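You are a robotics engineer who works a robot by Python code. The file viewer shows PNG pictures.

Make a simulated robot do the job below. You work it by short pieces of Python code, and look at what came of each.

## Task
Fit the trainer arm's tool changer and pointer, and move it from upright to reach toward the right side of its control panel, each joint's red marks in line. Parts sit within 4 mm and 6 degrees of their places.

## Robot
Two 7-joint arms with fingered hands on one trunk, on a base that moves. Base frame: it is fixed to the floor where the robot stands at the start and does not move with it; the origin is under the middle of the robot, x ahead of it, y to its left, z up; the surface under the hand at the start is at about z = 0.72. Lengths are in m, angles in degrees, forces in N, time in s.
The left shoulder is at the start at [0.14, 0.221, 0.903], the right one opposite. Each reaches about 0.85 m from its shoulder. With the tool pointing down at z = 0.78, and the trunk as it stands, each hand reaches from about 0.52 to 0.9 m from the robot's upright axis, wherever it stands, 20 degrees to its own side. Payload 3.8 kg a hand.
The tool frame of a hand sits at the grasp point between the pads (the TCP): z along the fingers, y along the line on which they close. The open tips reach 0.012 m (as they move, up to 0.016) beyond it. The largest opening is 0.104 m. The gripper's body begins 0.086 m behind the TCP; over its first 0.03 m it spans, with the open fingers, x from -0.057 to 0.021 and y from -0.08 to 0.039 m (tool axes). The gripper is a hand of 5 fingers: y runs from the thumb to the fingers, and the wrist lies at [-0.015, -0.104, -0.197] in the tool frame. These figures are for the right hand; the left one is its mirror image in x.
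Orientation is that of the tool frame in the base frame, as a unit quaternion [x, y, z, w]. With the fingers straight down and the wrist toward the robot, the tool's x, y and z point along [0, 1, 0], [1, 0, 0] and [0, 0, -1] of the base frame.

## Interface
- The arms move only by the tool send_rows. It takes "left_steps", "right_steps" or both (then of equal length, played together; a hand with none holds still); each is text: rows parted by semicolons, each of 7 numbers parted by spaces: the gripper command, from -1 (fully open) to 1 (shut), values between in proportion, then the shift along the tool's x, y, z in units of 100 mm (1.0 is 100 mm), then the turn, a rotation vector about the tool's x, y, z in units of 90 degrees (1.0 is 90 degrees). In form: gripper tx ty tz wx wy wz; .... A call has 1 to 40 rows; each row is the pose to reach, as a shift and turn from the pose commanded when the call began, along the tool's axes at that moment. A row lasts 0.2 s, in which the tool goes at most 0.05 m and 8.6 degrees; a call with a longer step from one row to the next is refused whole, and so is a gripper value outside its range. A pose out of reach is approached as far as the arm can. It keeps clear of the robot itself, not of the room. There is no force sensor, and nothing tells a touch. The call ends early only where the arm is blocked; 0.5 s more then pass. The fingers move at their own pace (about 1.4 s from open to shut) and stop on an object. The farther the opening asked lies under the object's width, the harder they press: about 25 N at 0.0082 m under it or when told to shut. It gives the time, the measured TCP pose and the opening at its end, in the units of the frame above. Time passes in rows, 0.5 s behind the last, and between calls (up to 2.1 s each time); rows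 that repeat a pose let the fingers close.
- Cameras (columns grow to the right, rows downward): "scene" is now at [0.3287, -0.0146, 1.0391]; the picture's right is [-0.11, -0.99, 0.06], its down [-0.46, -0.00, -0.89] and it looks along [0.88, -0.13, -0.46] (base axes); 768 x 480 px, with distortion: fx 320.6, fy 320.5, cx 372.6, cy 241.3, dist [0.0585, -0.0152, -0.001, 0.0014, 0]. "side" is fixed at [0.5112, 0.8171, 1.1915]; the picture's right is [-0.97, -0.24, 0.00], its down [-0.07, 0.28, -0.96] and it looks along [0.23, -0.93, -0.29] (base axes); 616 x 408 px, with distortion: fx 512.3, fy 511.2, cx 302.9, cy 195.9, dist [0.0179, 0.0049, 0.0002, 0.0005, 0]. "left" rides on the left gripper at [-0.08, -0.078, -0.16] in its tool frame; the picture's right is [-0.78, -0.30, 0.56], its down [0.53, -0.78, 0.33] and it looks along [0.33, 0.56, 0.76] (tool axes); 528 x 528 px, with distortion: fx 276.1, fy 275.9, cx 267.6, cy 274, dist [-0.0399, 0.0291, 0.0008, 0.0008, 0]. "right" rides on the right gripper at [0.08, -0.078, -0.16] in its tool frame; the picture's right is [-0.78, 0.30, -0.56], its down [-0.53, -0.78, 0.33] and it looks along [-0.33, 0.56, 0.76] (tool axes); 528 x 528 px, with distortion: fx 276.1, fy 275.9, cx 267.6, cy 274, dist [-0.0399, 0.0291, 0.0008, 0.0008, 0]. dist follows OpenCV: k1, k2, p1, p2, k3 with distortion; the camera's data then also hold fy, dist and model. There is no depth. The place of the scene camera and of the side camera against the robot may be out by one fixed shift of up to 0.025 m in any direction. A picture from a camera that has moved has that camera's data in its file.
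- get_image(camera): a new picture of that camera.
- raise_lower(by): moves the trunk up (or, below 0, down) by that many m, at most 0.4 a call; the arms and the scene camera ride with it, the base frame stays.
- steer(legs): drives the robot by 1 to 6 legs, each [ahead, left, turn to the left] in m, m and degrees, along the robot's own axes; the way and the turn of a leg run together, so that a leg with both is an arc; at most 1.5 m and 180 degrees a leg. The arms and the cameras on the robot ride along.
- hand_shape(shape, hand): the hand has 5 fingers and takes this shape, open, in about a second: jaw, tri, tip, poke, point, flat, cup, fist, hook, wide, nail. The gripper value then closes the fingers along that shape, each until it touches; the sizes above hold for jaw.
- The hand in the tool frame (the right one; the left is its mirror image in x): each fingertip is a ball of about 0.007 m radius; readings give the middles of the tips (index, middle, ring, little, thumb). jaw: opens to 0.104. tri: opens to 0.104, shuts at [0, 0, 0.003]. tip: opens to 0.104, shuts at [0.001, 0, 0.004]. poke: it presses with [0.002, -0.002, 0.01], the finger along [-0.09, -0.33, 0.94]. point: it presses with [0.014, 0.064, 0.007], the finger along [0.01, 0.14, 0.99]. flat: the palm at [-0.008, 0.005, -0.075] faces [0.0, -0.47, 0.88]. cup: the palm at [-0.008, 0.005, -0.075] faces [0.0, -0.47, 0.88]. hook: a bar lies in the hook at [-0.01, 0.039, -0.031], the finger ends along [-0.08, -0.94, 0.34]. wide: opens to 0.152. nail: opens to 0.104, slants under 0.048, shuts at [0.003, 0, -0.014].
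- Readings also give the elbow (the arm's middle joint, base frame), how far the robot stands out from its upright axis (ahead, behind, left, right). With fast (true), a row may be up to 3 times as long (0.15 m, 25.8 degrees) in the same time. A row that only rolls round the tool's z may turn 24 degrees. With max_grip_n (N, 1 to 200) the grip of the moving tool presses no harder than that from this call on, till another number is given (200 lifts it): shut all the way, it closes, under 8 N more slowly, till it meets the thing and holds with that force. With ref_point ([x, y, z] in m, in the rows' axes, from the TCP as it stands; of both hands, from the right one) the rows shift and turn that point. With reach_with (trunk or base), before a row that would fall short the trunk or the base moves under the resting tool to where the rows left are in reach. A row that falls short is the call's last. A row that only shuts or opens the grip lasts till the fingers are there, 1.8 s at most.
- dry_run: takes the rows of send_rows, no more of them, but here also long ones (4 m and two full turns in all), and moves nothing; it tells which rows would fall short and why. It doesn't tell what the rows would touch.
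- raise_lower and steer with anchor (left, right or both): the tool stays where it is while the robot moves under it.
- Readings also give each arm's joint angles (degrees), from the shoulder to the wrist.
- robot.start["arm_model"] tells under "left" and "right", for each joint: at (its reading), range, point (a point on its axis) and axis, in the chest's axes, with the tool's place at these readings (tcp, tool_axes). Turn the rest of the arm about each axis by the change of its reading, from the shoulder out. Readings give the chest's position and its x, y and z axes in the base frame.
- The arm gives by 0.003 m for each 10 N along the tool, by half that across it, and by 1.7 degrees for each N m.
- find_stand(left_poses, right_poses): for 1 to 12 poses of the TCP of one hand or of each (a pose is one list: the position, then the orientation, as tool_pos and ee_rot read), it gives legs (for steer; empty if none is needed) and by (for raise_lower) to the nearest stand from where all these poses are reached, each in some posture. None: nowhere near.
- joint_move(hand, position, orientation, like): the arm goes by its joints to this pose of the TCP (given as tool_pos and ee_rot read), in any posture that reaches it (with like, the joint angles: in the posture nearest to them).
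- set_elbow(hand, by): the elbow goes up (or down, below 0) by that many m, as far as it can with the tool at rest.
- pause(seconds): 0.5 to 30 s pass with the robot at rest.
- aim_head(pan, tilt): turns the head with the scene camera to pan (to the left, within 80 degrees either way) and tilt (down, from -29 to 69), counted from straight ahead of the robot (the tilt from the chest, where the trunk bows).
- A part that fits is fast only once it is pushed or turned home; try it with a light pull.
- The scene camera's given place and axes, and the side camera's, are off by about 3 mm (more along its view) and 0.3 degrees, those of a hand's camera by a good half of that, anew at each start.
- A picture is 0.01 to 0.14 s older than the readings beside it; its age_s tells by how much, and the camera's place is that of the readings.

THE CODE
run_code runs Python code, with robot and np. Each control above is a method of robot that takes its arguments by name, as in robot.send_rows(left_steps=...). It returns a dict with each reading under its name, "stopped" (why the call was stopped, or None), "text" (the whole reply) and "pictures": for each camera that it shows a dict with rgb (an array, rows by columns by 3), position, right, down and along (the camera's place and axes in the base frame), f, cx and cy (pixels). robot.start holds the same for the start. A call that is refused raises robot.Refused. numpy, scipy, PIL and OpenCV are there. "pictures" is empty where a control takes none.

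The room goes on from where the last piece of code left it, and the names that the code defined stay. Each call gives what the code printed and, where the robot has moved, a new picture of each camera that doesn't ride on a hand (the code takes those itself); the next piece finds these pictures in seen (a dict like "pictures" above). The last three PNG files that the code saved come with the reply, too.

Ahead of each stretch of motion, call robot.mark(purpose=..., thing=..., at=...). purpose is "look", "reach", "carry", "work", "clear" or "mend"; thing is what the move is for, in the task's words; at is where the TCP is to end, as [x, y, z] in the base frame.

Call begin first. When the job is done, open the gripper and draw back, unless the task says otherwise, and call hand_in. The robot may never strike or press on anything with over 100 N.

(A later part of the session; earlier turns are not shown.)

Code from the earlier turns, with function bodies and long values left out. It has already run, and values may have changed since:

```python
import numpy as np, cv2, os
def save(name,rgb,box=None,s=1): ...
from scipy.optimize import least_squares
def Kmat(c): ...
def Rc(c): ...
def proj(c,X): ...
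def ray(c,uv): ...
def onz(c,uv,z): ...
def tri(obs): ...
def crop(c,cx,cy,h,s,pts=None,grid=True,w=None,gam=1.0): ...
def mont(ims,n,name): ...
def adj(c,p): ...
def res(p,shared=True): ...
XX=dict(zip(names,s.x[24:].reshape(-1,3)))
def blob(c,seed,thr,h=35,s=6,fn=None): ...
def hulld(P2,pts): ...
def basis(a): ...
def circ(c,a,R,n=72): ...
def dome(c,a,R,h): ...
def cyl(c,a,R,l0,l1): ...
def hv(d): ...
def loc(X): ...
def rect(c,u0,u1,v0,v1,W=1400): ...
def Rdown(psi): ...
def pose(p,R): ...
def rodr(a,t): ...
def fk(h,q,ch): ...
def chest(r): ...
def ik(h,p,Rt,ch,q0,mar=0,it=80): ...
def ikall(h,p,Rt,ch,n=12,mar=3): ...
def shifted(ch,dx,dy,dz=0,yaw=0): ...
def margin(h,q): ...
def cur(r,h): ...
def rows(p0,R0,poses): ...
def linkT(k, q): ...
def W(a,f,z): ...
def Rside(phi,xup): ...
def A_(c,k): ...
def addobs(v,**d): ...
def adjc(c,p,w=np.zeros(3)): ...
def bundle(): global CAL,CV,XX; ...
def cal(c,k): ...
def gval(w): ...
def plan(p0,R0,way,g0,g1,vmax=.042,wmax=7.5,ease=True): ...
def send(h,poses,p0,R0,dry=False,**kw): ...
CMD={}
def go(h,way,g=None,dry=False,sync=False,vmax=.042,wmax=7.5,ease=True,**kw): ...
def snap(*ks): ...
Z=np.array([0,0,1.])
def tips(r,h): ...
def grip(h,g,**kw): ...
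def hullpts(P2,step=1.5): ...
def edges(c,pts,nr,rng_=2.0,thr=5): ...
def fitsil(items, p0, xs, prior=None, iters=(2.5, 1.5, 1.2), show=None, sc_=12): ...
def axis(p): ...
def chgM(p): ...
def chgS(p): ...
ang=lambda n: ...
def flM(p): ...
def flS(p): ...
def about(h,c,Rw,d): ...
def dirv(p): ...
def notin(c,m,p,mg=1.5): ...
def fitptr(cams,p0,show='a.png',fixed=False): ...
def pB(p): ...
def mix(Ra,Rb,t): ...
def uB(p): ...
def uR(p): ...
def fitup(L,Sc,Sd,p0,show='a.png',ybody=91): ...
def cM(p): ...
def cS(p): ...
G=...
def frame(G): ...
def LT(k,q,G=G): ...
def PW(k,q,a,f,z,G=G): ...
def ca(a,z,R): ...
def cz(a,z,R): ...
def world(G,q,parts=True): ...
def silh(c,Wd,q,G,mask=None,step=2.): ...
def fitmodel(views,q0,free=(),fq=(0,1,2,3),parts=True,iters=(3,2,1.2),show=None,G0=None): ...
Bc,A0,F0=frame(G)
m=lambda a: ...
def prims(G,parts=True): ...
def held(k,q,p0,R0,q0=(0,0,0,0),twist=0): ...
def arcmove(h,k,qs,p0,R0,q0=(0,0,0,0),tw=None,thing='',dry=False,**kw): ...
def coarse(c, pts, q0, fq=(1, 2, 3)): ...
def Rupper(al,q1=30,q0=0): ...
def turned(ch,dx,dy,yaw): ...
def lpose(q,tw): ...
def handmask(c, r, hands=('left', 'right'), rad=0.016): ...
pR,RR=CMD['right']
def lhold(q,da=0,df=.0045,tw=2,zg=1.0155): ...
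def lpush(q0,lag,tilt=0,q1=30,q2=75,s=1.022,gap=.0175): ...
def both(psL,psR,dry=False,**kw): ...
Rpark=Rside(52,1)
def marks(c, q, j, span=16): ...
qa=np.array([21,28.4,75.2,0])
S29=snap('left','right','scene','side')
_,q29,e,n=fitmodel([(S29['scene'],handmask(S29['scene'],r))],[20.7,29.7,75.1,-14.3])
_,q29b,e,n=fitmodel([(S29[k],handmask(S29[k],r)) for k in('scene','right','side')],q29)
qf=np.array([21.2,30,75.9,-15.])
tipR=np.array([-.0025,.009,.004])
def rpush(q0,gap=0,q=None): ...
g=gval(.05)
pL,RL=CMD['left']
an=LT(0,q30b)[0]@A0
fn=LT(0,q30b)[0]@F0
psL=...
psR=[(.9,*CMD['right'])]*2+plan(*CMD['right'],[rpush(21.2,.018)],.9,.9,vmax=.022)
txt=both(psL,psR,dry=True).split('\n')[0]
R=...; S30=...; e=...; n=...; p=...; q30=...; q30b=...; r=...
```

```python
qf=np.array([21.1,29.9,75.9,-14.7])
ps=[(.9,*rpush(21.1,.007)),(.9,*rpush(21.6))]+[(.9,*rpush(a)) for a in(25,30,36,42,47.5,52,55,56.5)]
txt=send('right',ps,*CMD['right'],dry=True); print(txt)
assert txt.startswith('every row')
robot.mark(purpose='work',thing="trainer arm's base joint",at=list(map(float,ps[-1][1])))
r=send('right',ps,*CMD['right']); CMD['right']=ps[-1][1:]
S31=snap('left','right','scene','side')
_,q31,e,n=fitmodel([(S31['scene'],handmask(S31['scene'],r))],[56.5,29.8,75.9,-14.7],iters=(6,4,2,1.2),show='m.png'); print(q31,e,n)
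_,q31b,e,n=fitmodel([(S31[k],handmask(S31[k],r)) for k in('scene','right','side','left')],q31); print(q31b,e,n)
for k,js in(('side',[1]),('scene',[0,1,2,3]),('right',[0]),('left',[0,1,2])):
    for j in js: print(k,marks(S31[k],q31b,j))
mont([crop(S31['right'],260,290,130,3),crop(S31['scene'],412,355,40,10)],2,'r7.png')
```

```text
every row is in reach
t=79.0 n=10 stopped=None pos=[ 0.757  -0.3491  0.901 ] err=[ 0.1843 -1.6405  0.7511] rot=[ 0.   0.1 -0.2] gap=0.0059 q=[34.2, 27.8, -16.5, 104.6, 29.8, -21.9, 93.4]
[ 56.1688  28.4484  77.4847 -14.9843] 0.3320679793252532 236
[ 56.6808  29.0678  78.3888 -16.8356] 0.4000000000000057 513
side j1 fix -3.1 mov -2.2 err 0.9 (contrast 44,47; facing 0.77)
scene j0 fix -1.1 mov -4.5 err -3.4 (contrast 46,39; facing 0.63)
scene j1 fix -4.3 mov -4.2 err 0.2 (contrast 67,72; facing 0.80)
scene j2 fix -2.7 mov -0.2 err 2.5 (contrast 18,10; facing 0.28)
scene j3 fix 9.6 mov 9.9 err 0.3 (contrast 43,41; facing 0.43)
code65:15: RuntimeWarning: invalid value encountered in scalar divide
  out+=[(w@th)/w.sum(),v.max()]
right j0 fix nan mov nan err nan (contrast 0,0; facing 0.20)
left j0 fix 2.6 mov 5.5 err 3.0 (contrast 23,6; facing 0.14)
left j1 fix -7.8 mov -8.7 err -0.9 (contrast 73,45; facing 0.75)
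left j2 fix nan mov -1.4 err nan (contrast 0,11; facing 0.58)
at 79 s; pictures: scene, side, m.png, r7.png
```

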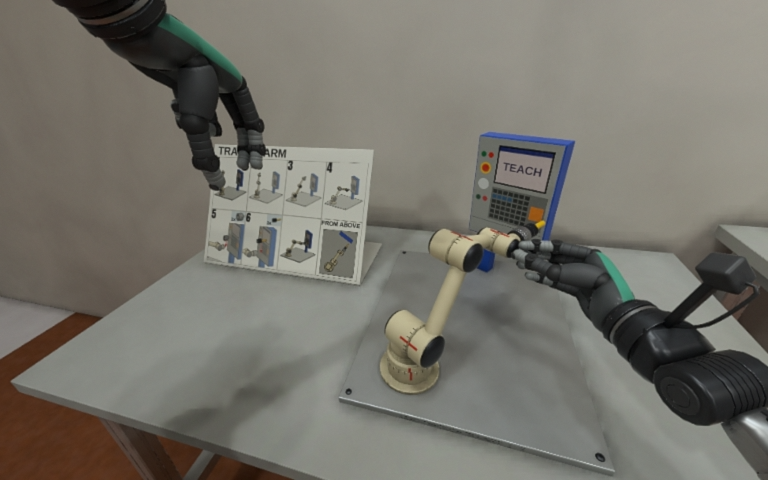

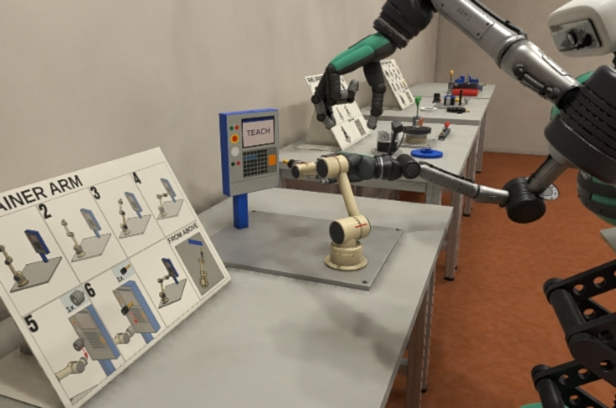

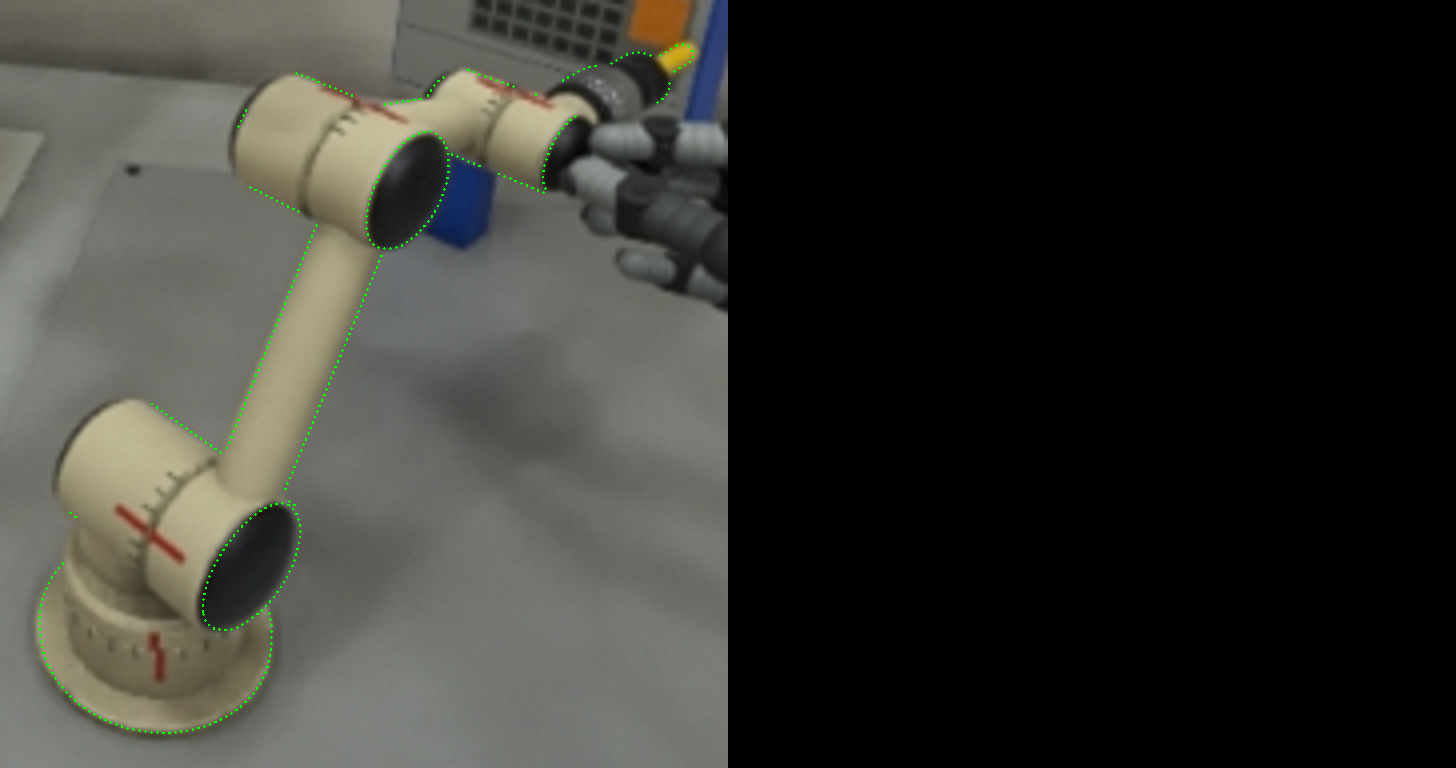

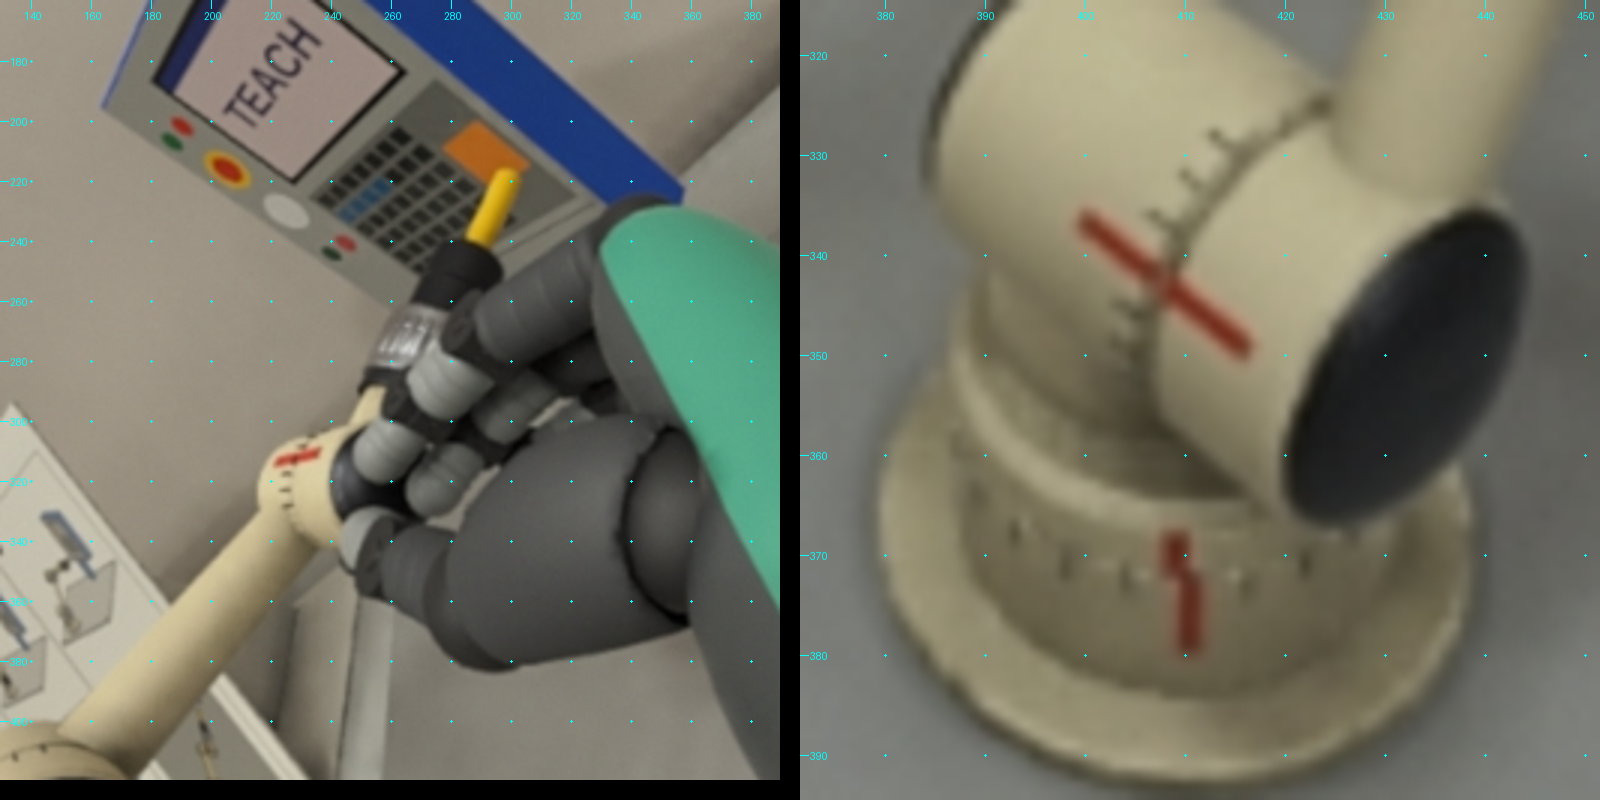

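```python
ps=[(.9,*rpush(a)) for a in(58.6,60.0)]
robot.mark(purpose='work',thing="trainer arm's base joint",at=list(map(float,ps[-1][1])))
r=send('right',ps,*CMD['right']); CMD['right']=ps[-1][1:]
S32=snap('left','right','scene','side')
_,q32,e,n=fitmodel([(S32['scene'],handmask(S32['scene'],r))],[60,29.8,75.9,-14.7],fq=(0,)); print(q32,e,n)
_,q32b,e,n=fitmodel([(S32[k],handmask(S32[k],r,rad=.022)) for k in('scene','right','side','left')],q32,show='m.png'); print(q32b,e,n)
for k,js in(('side',[1]),('scene',[0,1,2,3])):
    for j in js: print(k,marks(S32[k],q32b,j))
mont([crop(S32['scene'],412,355,40,10),crop(S32['scene'],480,240,30,10,w=55)],2,'r7.png') if False else mont([crop(S32['scene'],412,355,40,9),crop(S32['scene'],478,240,40,9,w=55)],2,'r7.png')
```

```text
t=79.8 n=2 stopped=None pos=[ 0.7645 -0.3418  0.9002] err=[-1.7873 -0.2037 -0.0489] rot=[ 0.   0.1 -0. ] gap=0.0053 q=[36.9, 28.8, -18.9, 101.9, 32.5, -20.4, 92.6]
[ 59.8811  29.8     75.9    -14.7   ] 0.5976669785142121 219
[ 59.8048  30.1018  76.947  -16.7365] 0.4874049528465889 565
side j1 fix -2.9 mov -2.2 err 0.7 (contrast 45,46; facing 0.74)
scene j0 fix -0.9 mov -0.9 err 0.1 (contrast 50,35; facing 0.63)
scene j1 fix -4.2 mov -3.9 err 0.3 (contrast 68,75; facing 0.82)
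scene j2 fix -4.5 mov -3.1 err 1.4 (contrast 19,12; facing 0.25)
scene j3 fix 7.6 mov 7.5 err -0.1 (contrast 29,30; facing 0.43)
at 80 s; pictures: scene, side, m.png, r7.png
```

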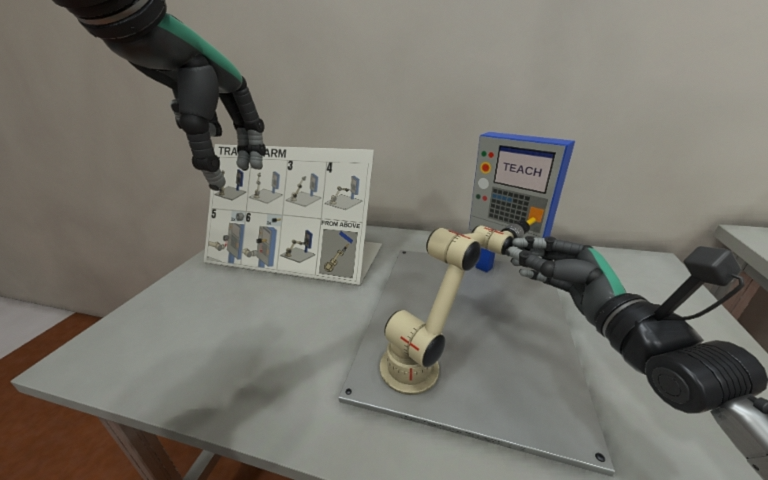

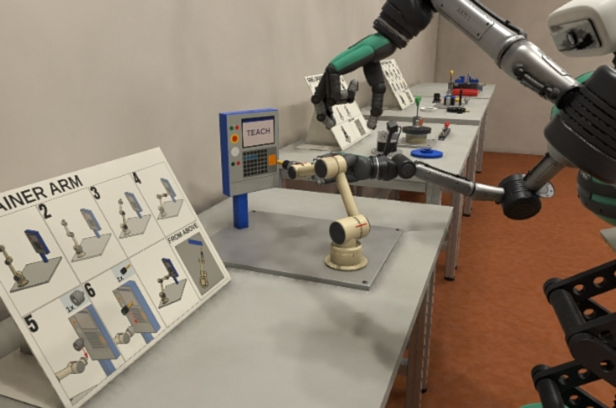

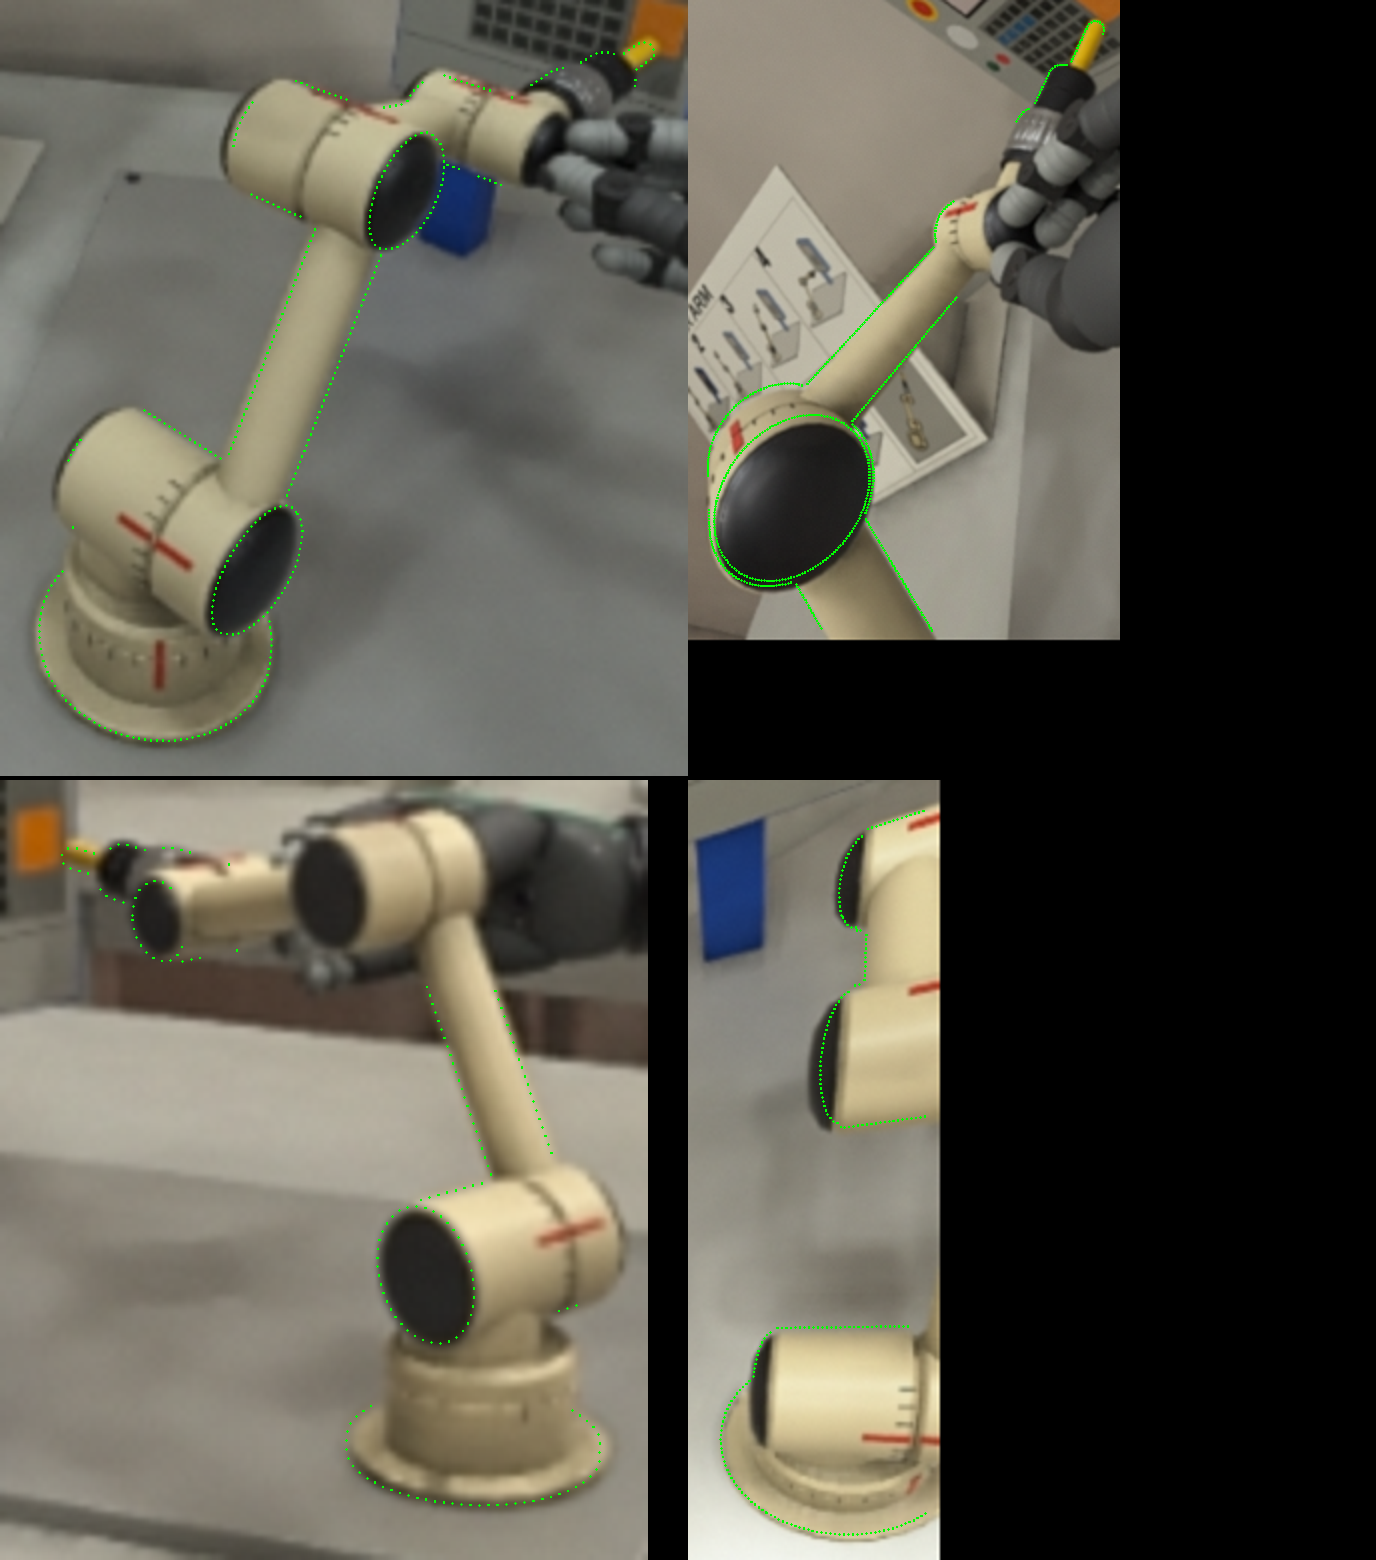

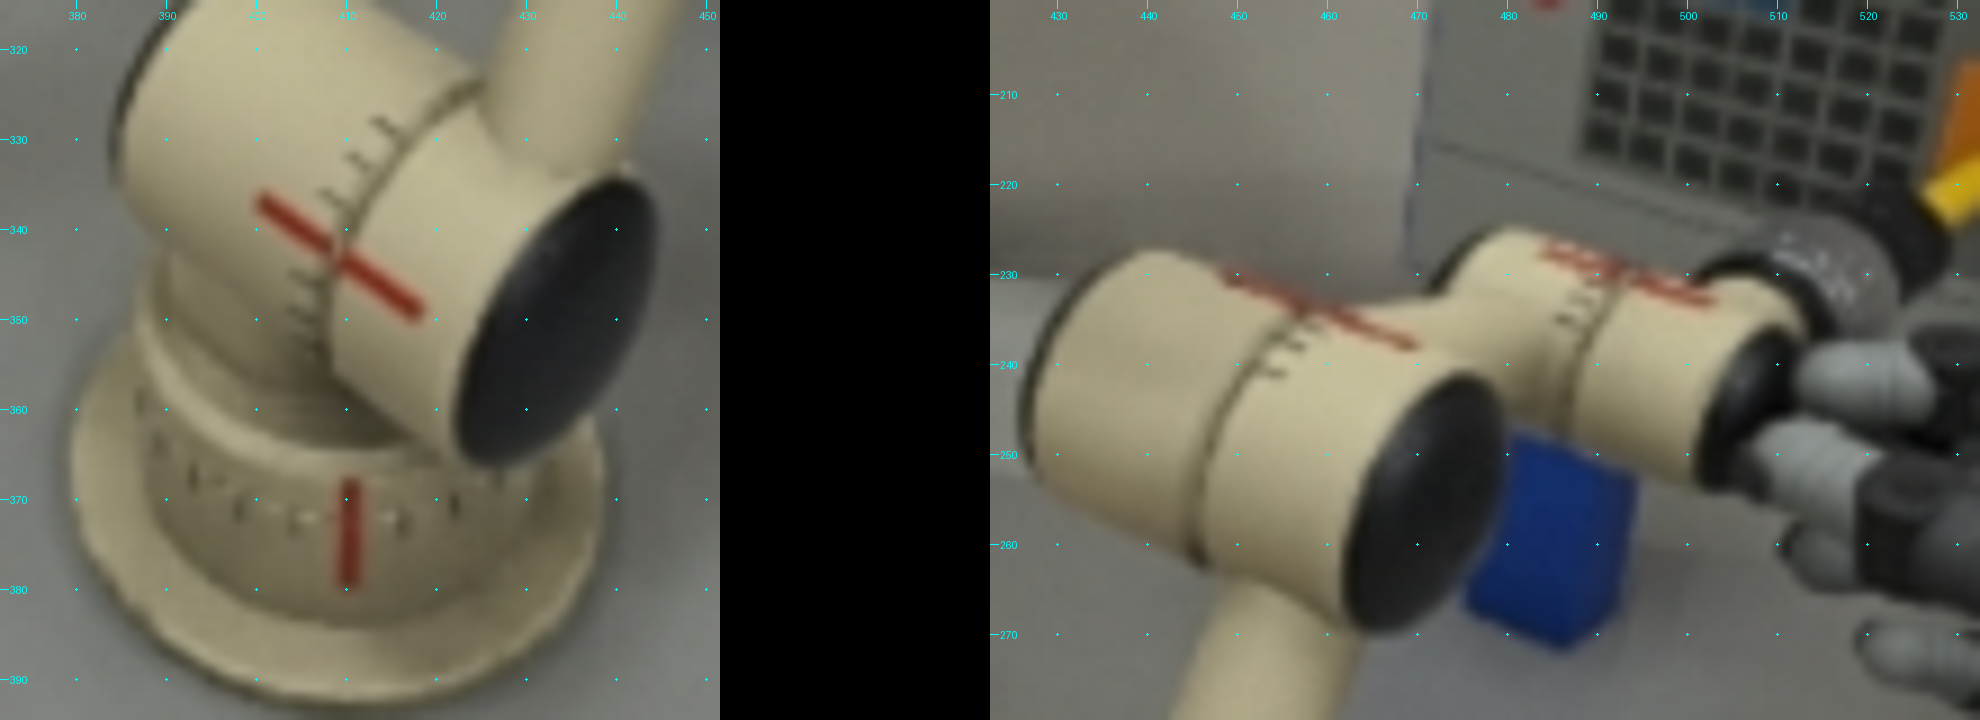

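```python
p,R=CMD['right']; an=LT(0,[60,0,0,0])[0]@A0
ps=plan(p,R,[(p-an*.045,R),(np.array([.665,-.46,.97]),rodr(R[:,1],np.radians(-10))@R)],.9,.9,vmax=.035)
ps=[(.9 if i<2 else -1,a,b) for i,(_,a,b) in enumerate(ps)]
txt=send('right',ps,p,R,dry=True); print(txt,ps[-1][2][:,2]); assert txt.startswith('every row')
robot.mark(purpose='clear',thing='trainer arm',at=list(map(float,ps[-1][1])))
r=send('right',ps,p,R); CMD['right']=ps[-1][1:]
S33=snap('left','right','scene','side')
_,q33,e,n=fitmodel([(S33['right'],handmask(S33['right'],r,('right',)))],[60,30,75.9,-14.8],fq=(1,2,3),iters=(5,3,2,1.2)); print('right',q33,e,n)
_,q33b,e,n=fitmodel([(S33[k],handmask(S33[k],r,('right',)) if k=='right' else None) for k in('scene','right','side')],q33,show='m.png'); print(q33b,e,n)
for k,js in(('side',[1]),('scene',[0,1,2,3]),('right',[2,3])):
    for j in js: print(k,marks(S33[k],q33b,j))
save('r8.png',S33['right']['rgb'],None,2)
```

```text
every row is in reach [ 0.4924  0.8529 -0.1736]
t=81.6 n=7 stopped=None pos=[ 0.6647 -0.4614  0.9701] err=[-0.3 -1.4  0.1] rot=[-0.2 -0.  -0. ] gap=0.0948 q=[11.4, 66.6, 8.1, 124.3, 54.7, -23.7, 100.3]
right [ 60.      30.2563  77.3946 -16.9484] 0.3354379774602876 277
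[ 60.1514  30.1659  77.5663 -16.985 ] 0.41283584832478937 649
side j1 fix -2.8 mov -2.4 err 0.4 (contrast 45,46; facing 0.74)
scene j0 fix -0.6 mov -0.6 err -0.0 (contrast 47,34; facing 0.63)
scene j1 fix -4.2 mov -4.2 err 0.0 (contrast 68,73; facing 0.83)
scene j2 fix -5.8 mov -3.8 err 2.0 (contrast 20,12; facing 0.25)
scene j3 fix 9.8 mov 10.1 err 0.2 (contrast 35,31; facing 0.42)
right j2 fix -2.1 mov -1.9 err 0.2 (contrast 93,31; facing 0.33)
right j3 fix 0.2 mov -0.6 err -0.8 (contrast 64,66; facing 0.41)
at 83 s; pictures: scene, side, m.png, r8.png
```

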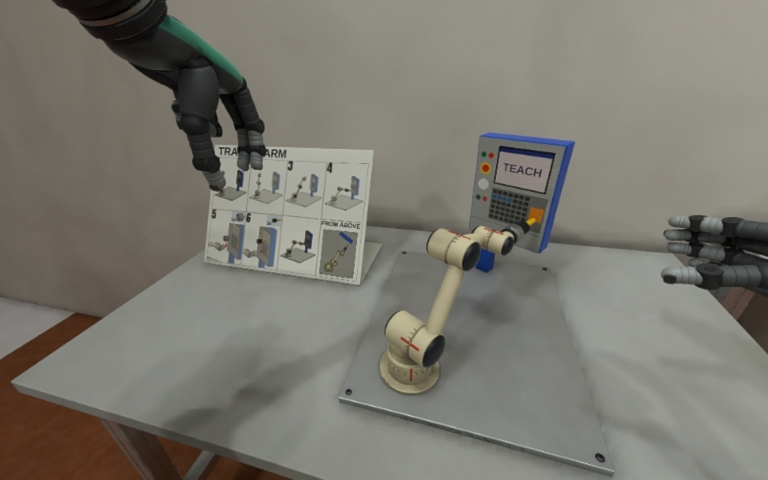

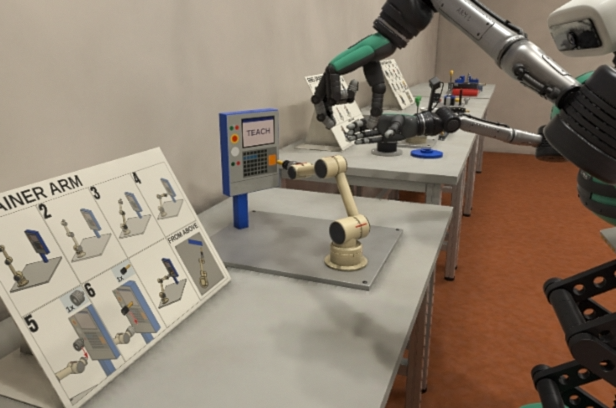

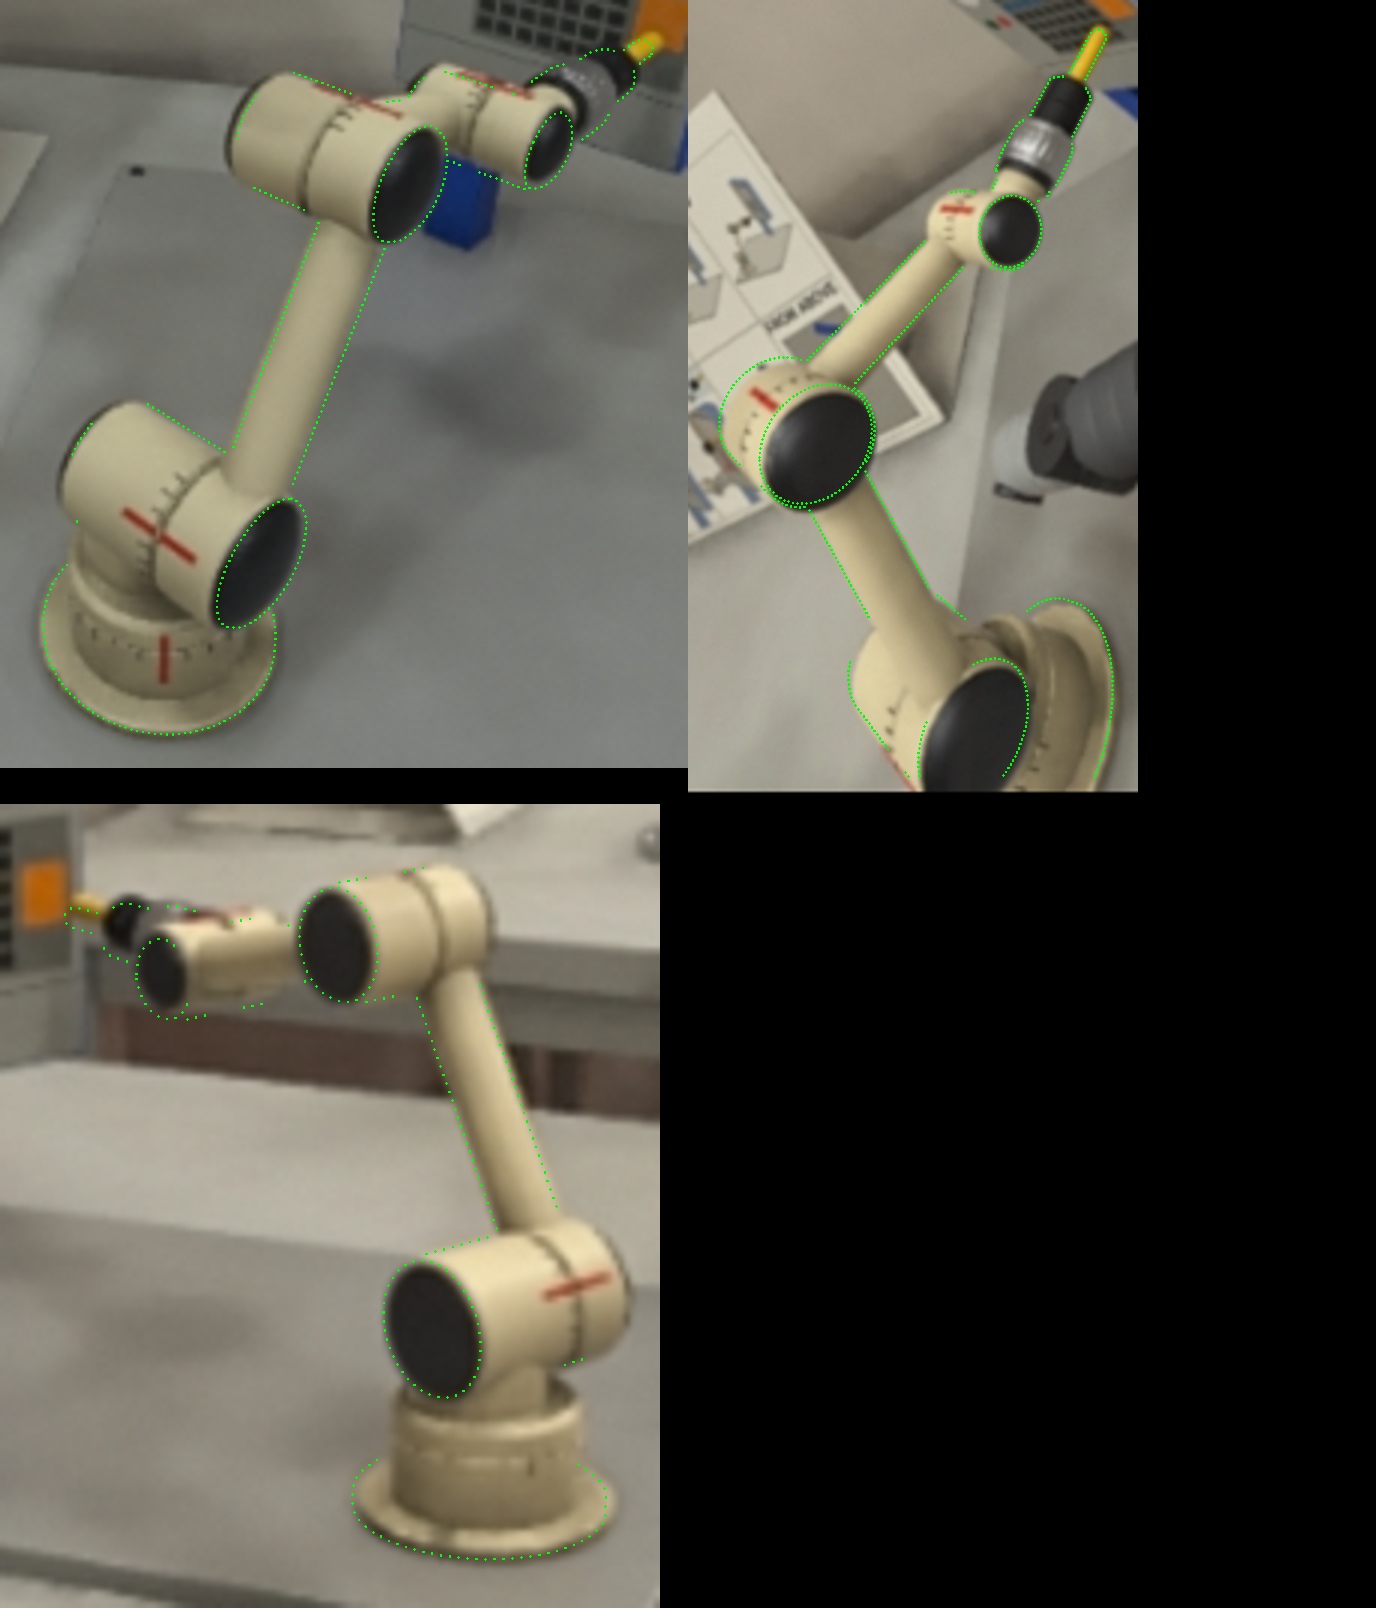

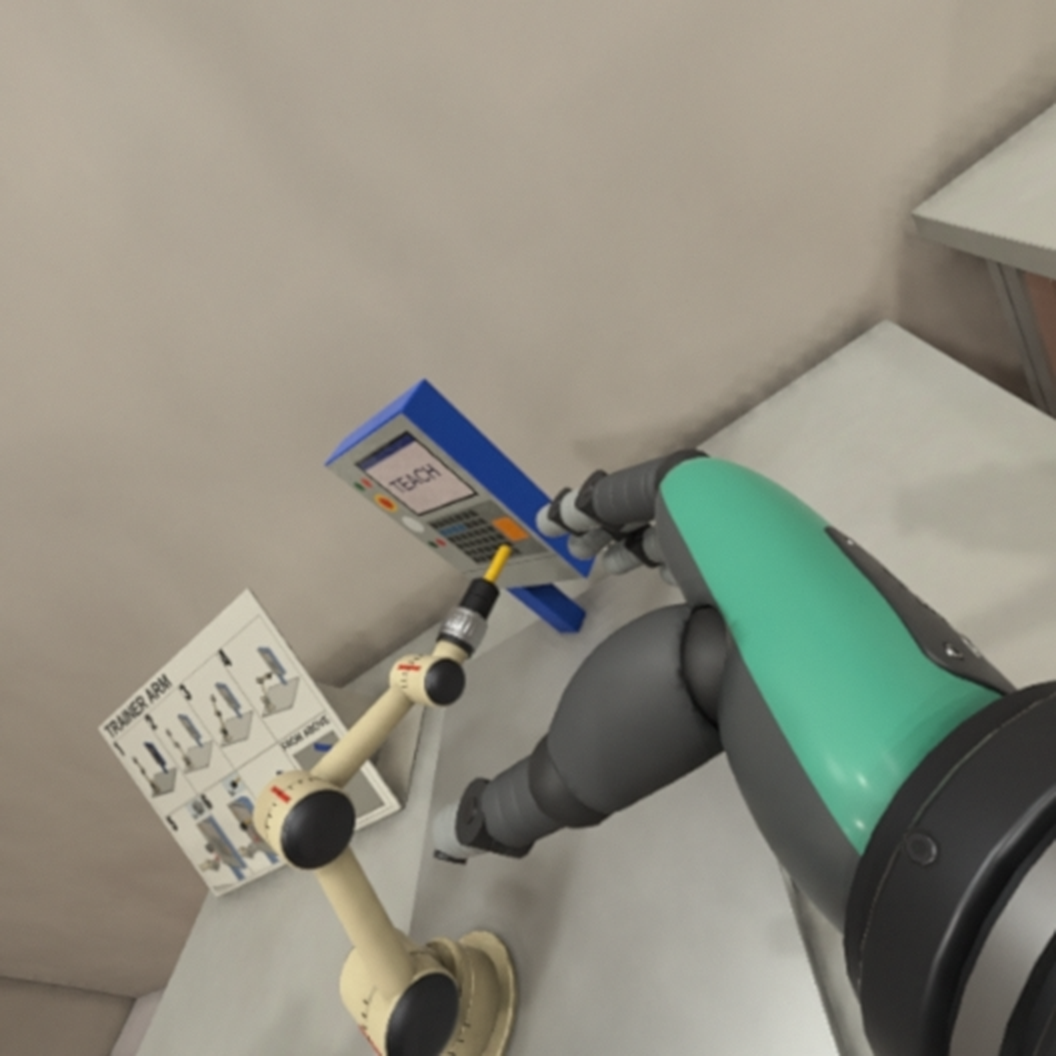

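```python
_,qs_,e,n=fitmodel([(S33['scene'],None),(S33['side'],None)],[60,30,76,-15]); print('scene+side',qs_,e,n)
c0=S33['right']; msk=handmask(c0,r,('right',)); p=np.r_[np.zeros(6),30,76,-15]
for rg in(4,3,2,1.2):
    c=adjc(c0,p[:6]); qq=np.r_[60,p[6:]]; Wd=world(G,qq); E={n:edges(c,a,nr,rg,7) for n,(a,nr) in silh(c,Wd,qq,G,msk).items()}
    def rr(p):
        c=adjc(c0,p[:6]); Wd=world(G,np.r_[60,p[6:]])
        return np.concatenate([hulld(proj(c,Wd[n]),e) for n,e in E.items() if len(e)]+[p[:3]/.01,p[3:6]/.015])
    s=least_squares(rr,p,x_scale=[.001]*3+[.005]*3+[1]*3,loss='cauchy',f_scale=.5); p=s.x
print('right, pose free',p[:3]*1000,np.degrees(p[3:6]),p[6:],np.median(abs(s.fun)))
tip=PW(3,np.r_[60,p[6:]],G['aw'],0,G['zf']+.0843); nrm=np.cross(XX['pTR']-XX['pTL'],Z); nrm/=np.linalg.norm(nrm); print('tip',tip,'gap to panel',abs((tip-XX['pTL'])@nrm))
mont([crop(c0,232,312,45,10,grid=False),crop(c0,145,402,30,15,grid=False)],2,'r9.png')
```

```text
scene+side [ 59.9988  29.0711  77.2715 -14.8324] 0.388218240348273 400
right, pose free [-5.0522 -1.8894 -0.4966] [ 0.2542 -0.04   -0.8068] [ 29.5195  75.5025 -14.9631] 0.18493227836730597
tip [ 0.882  -0.3916  0.8995] gap to panel 0.016562862579706027
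at 83 s; pictures: r9.png
```

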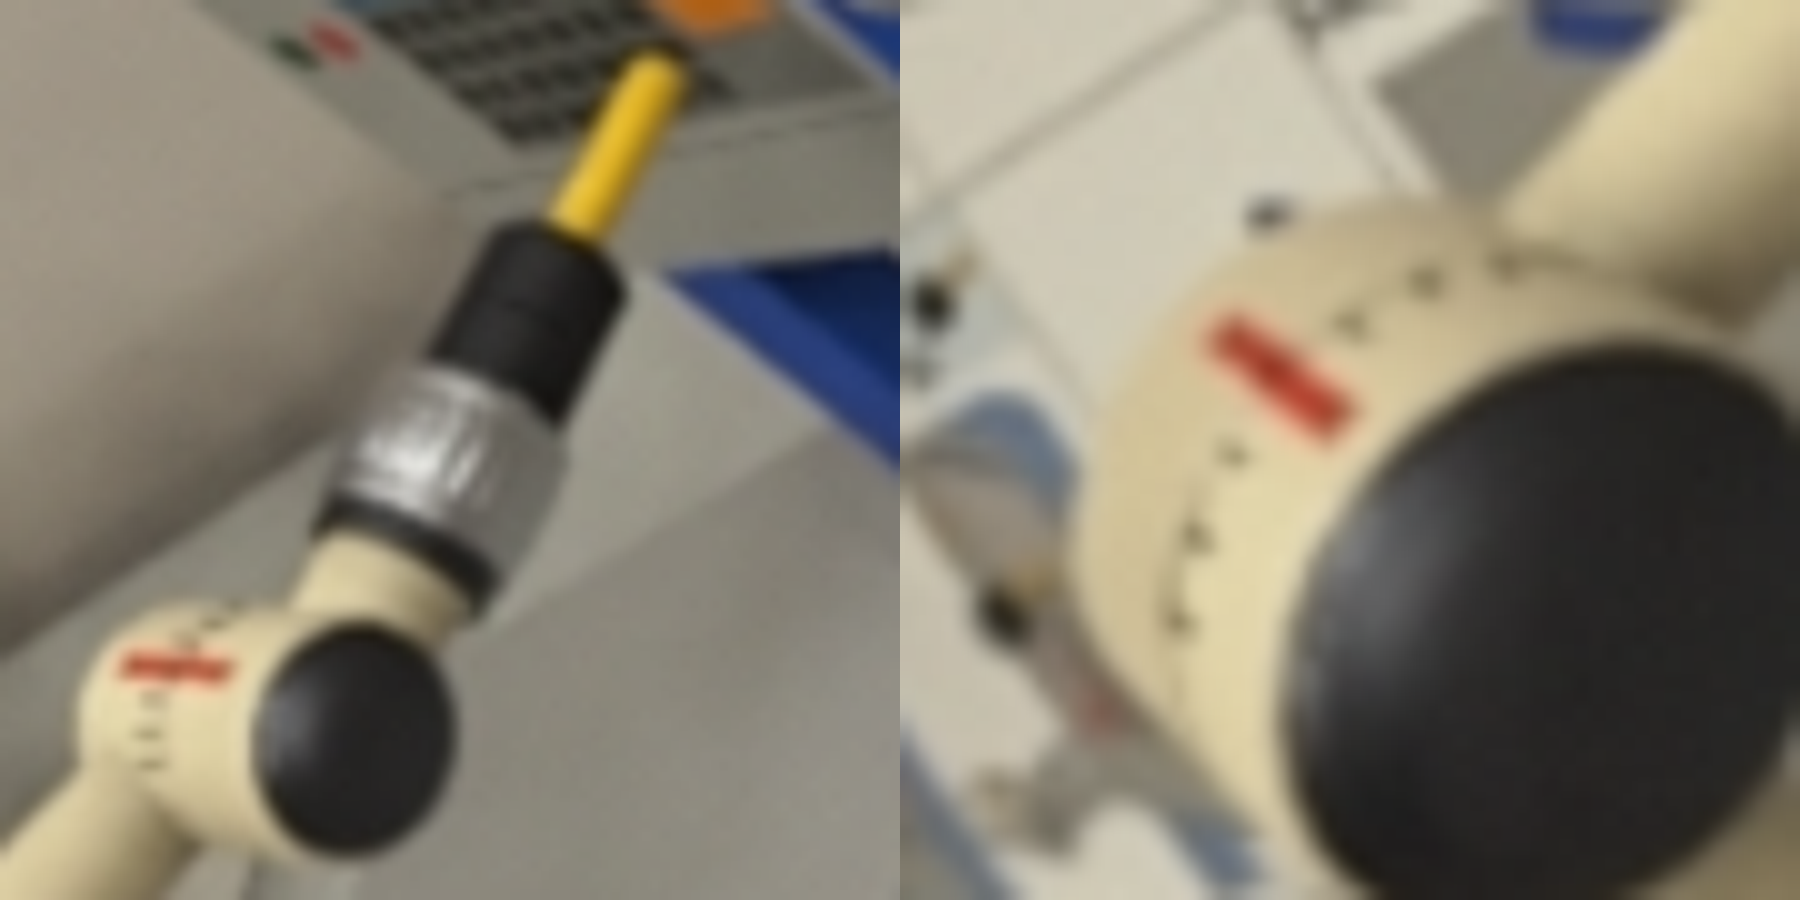

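Request:
hand_in()

```text
Handed in.
```

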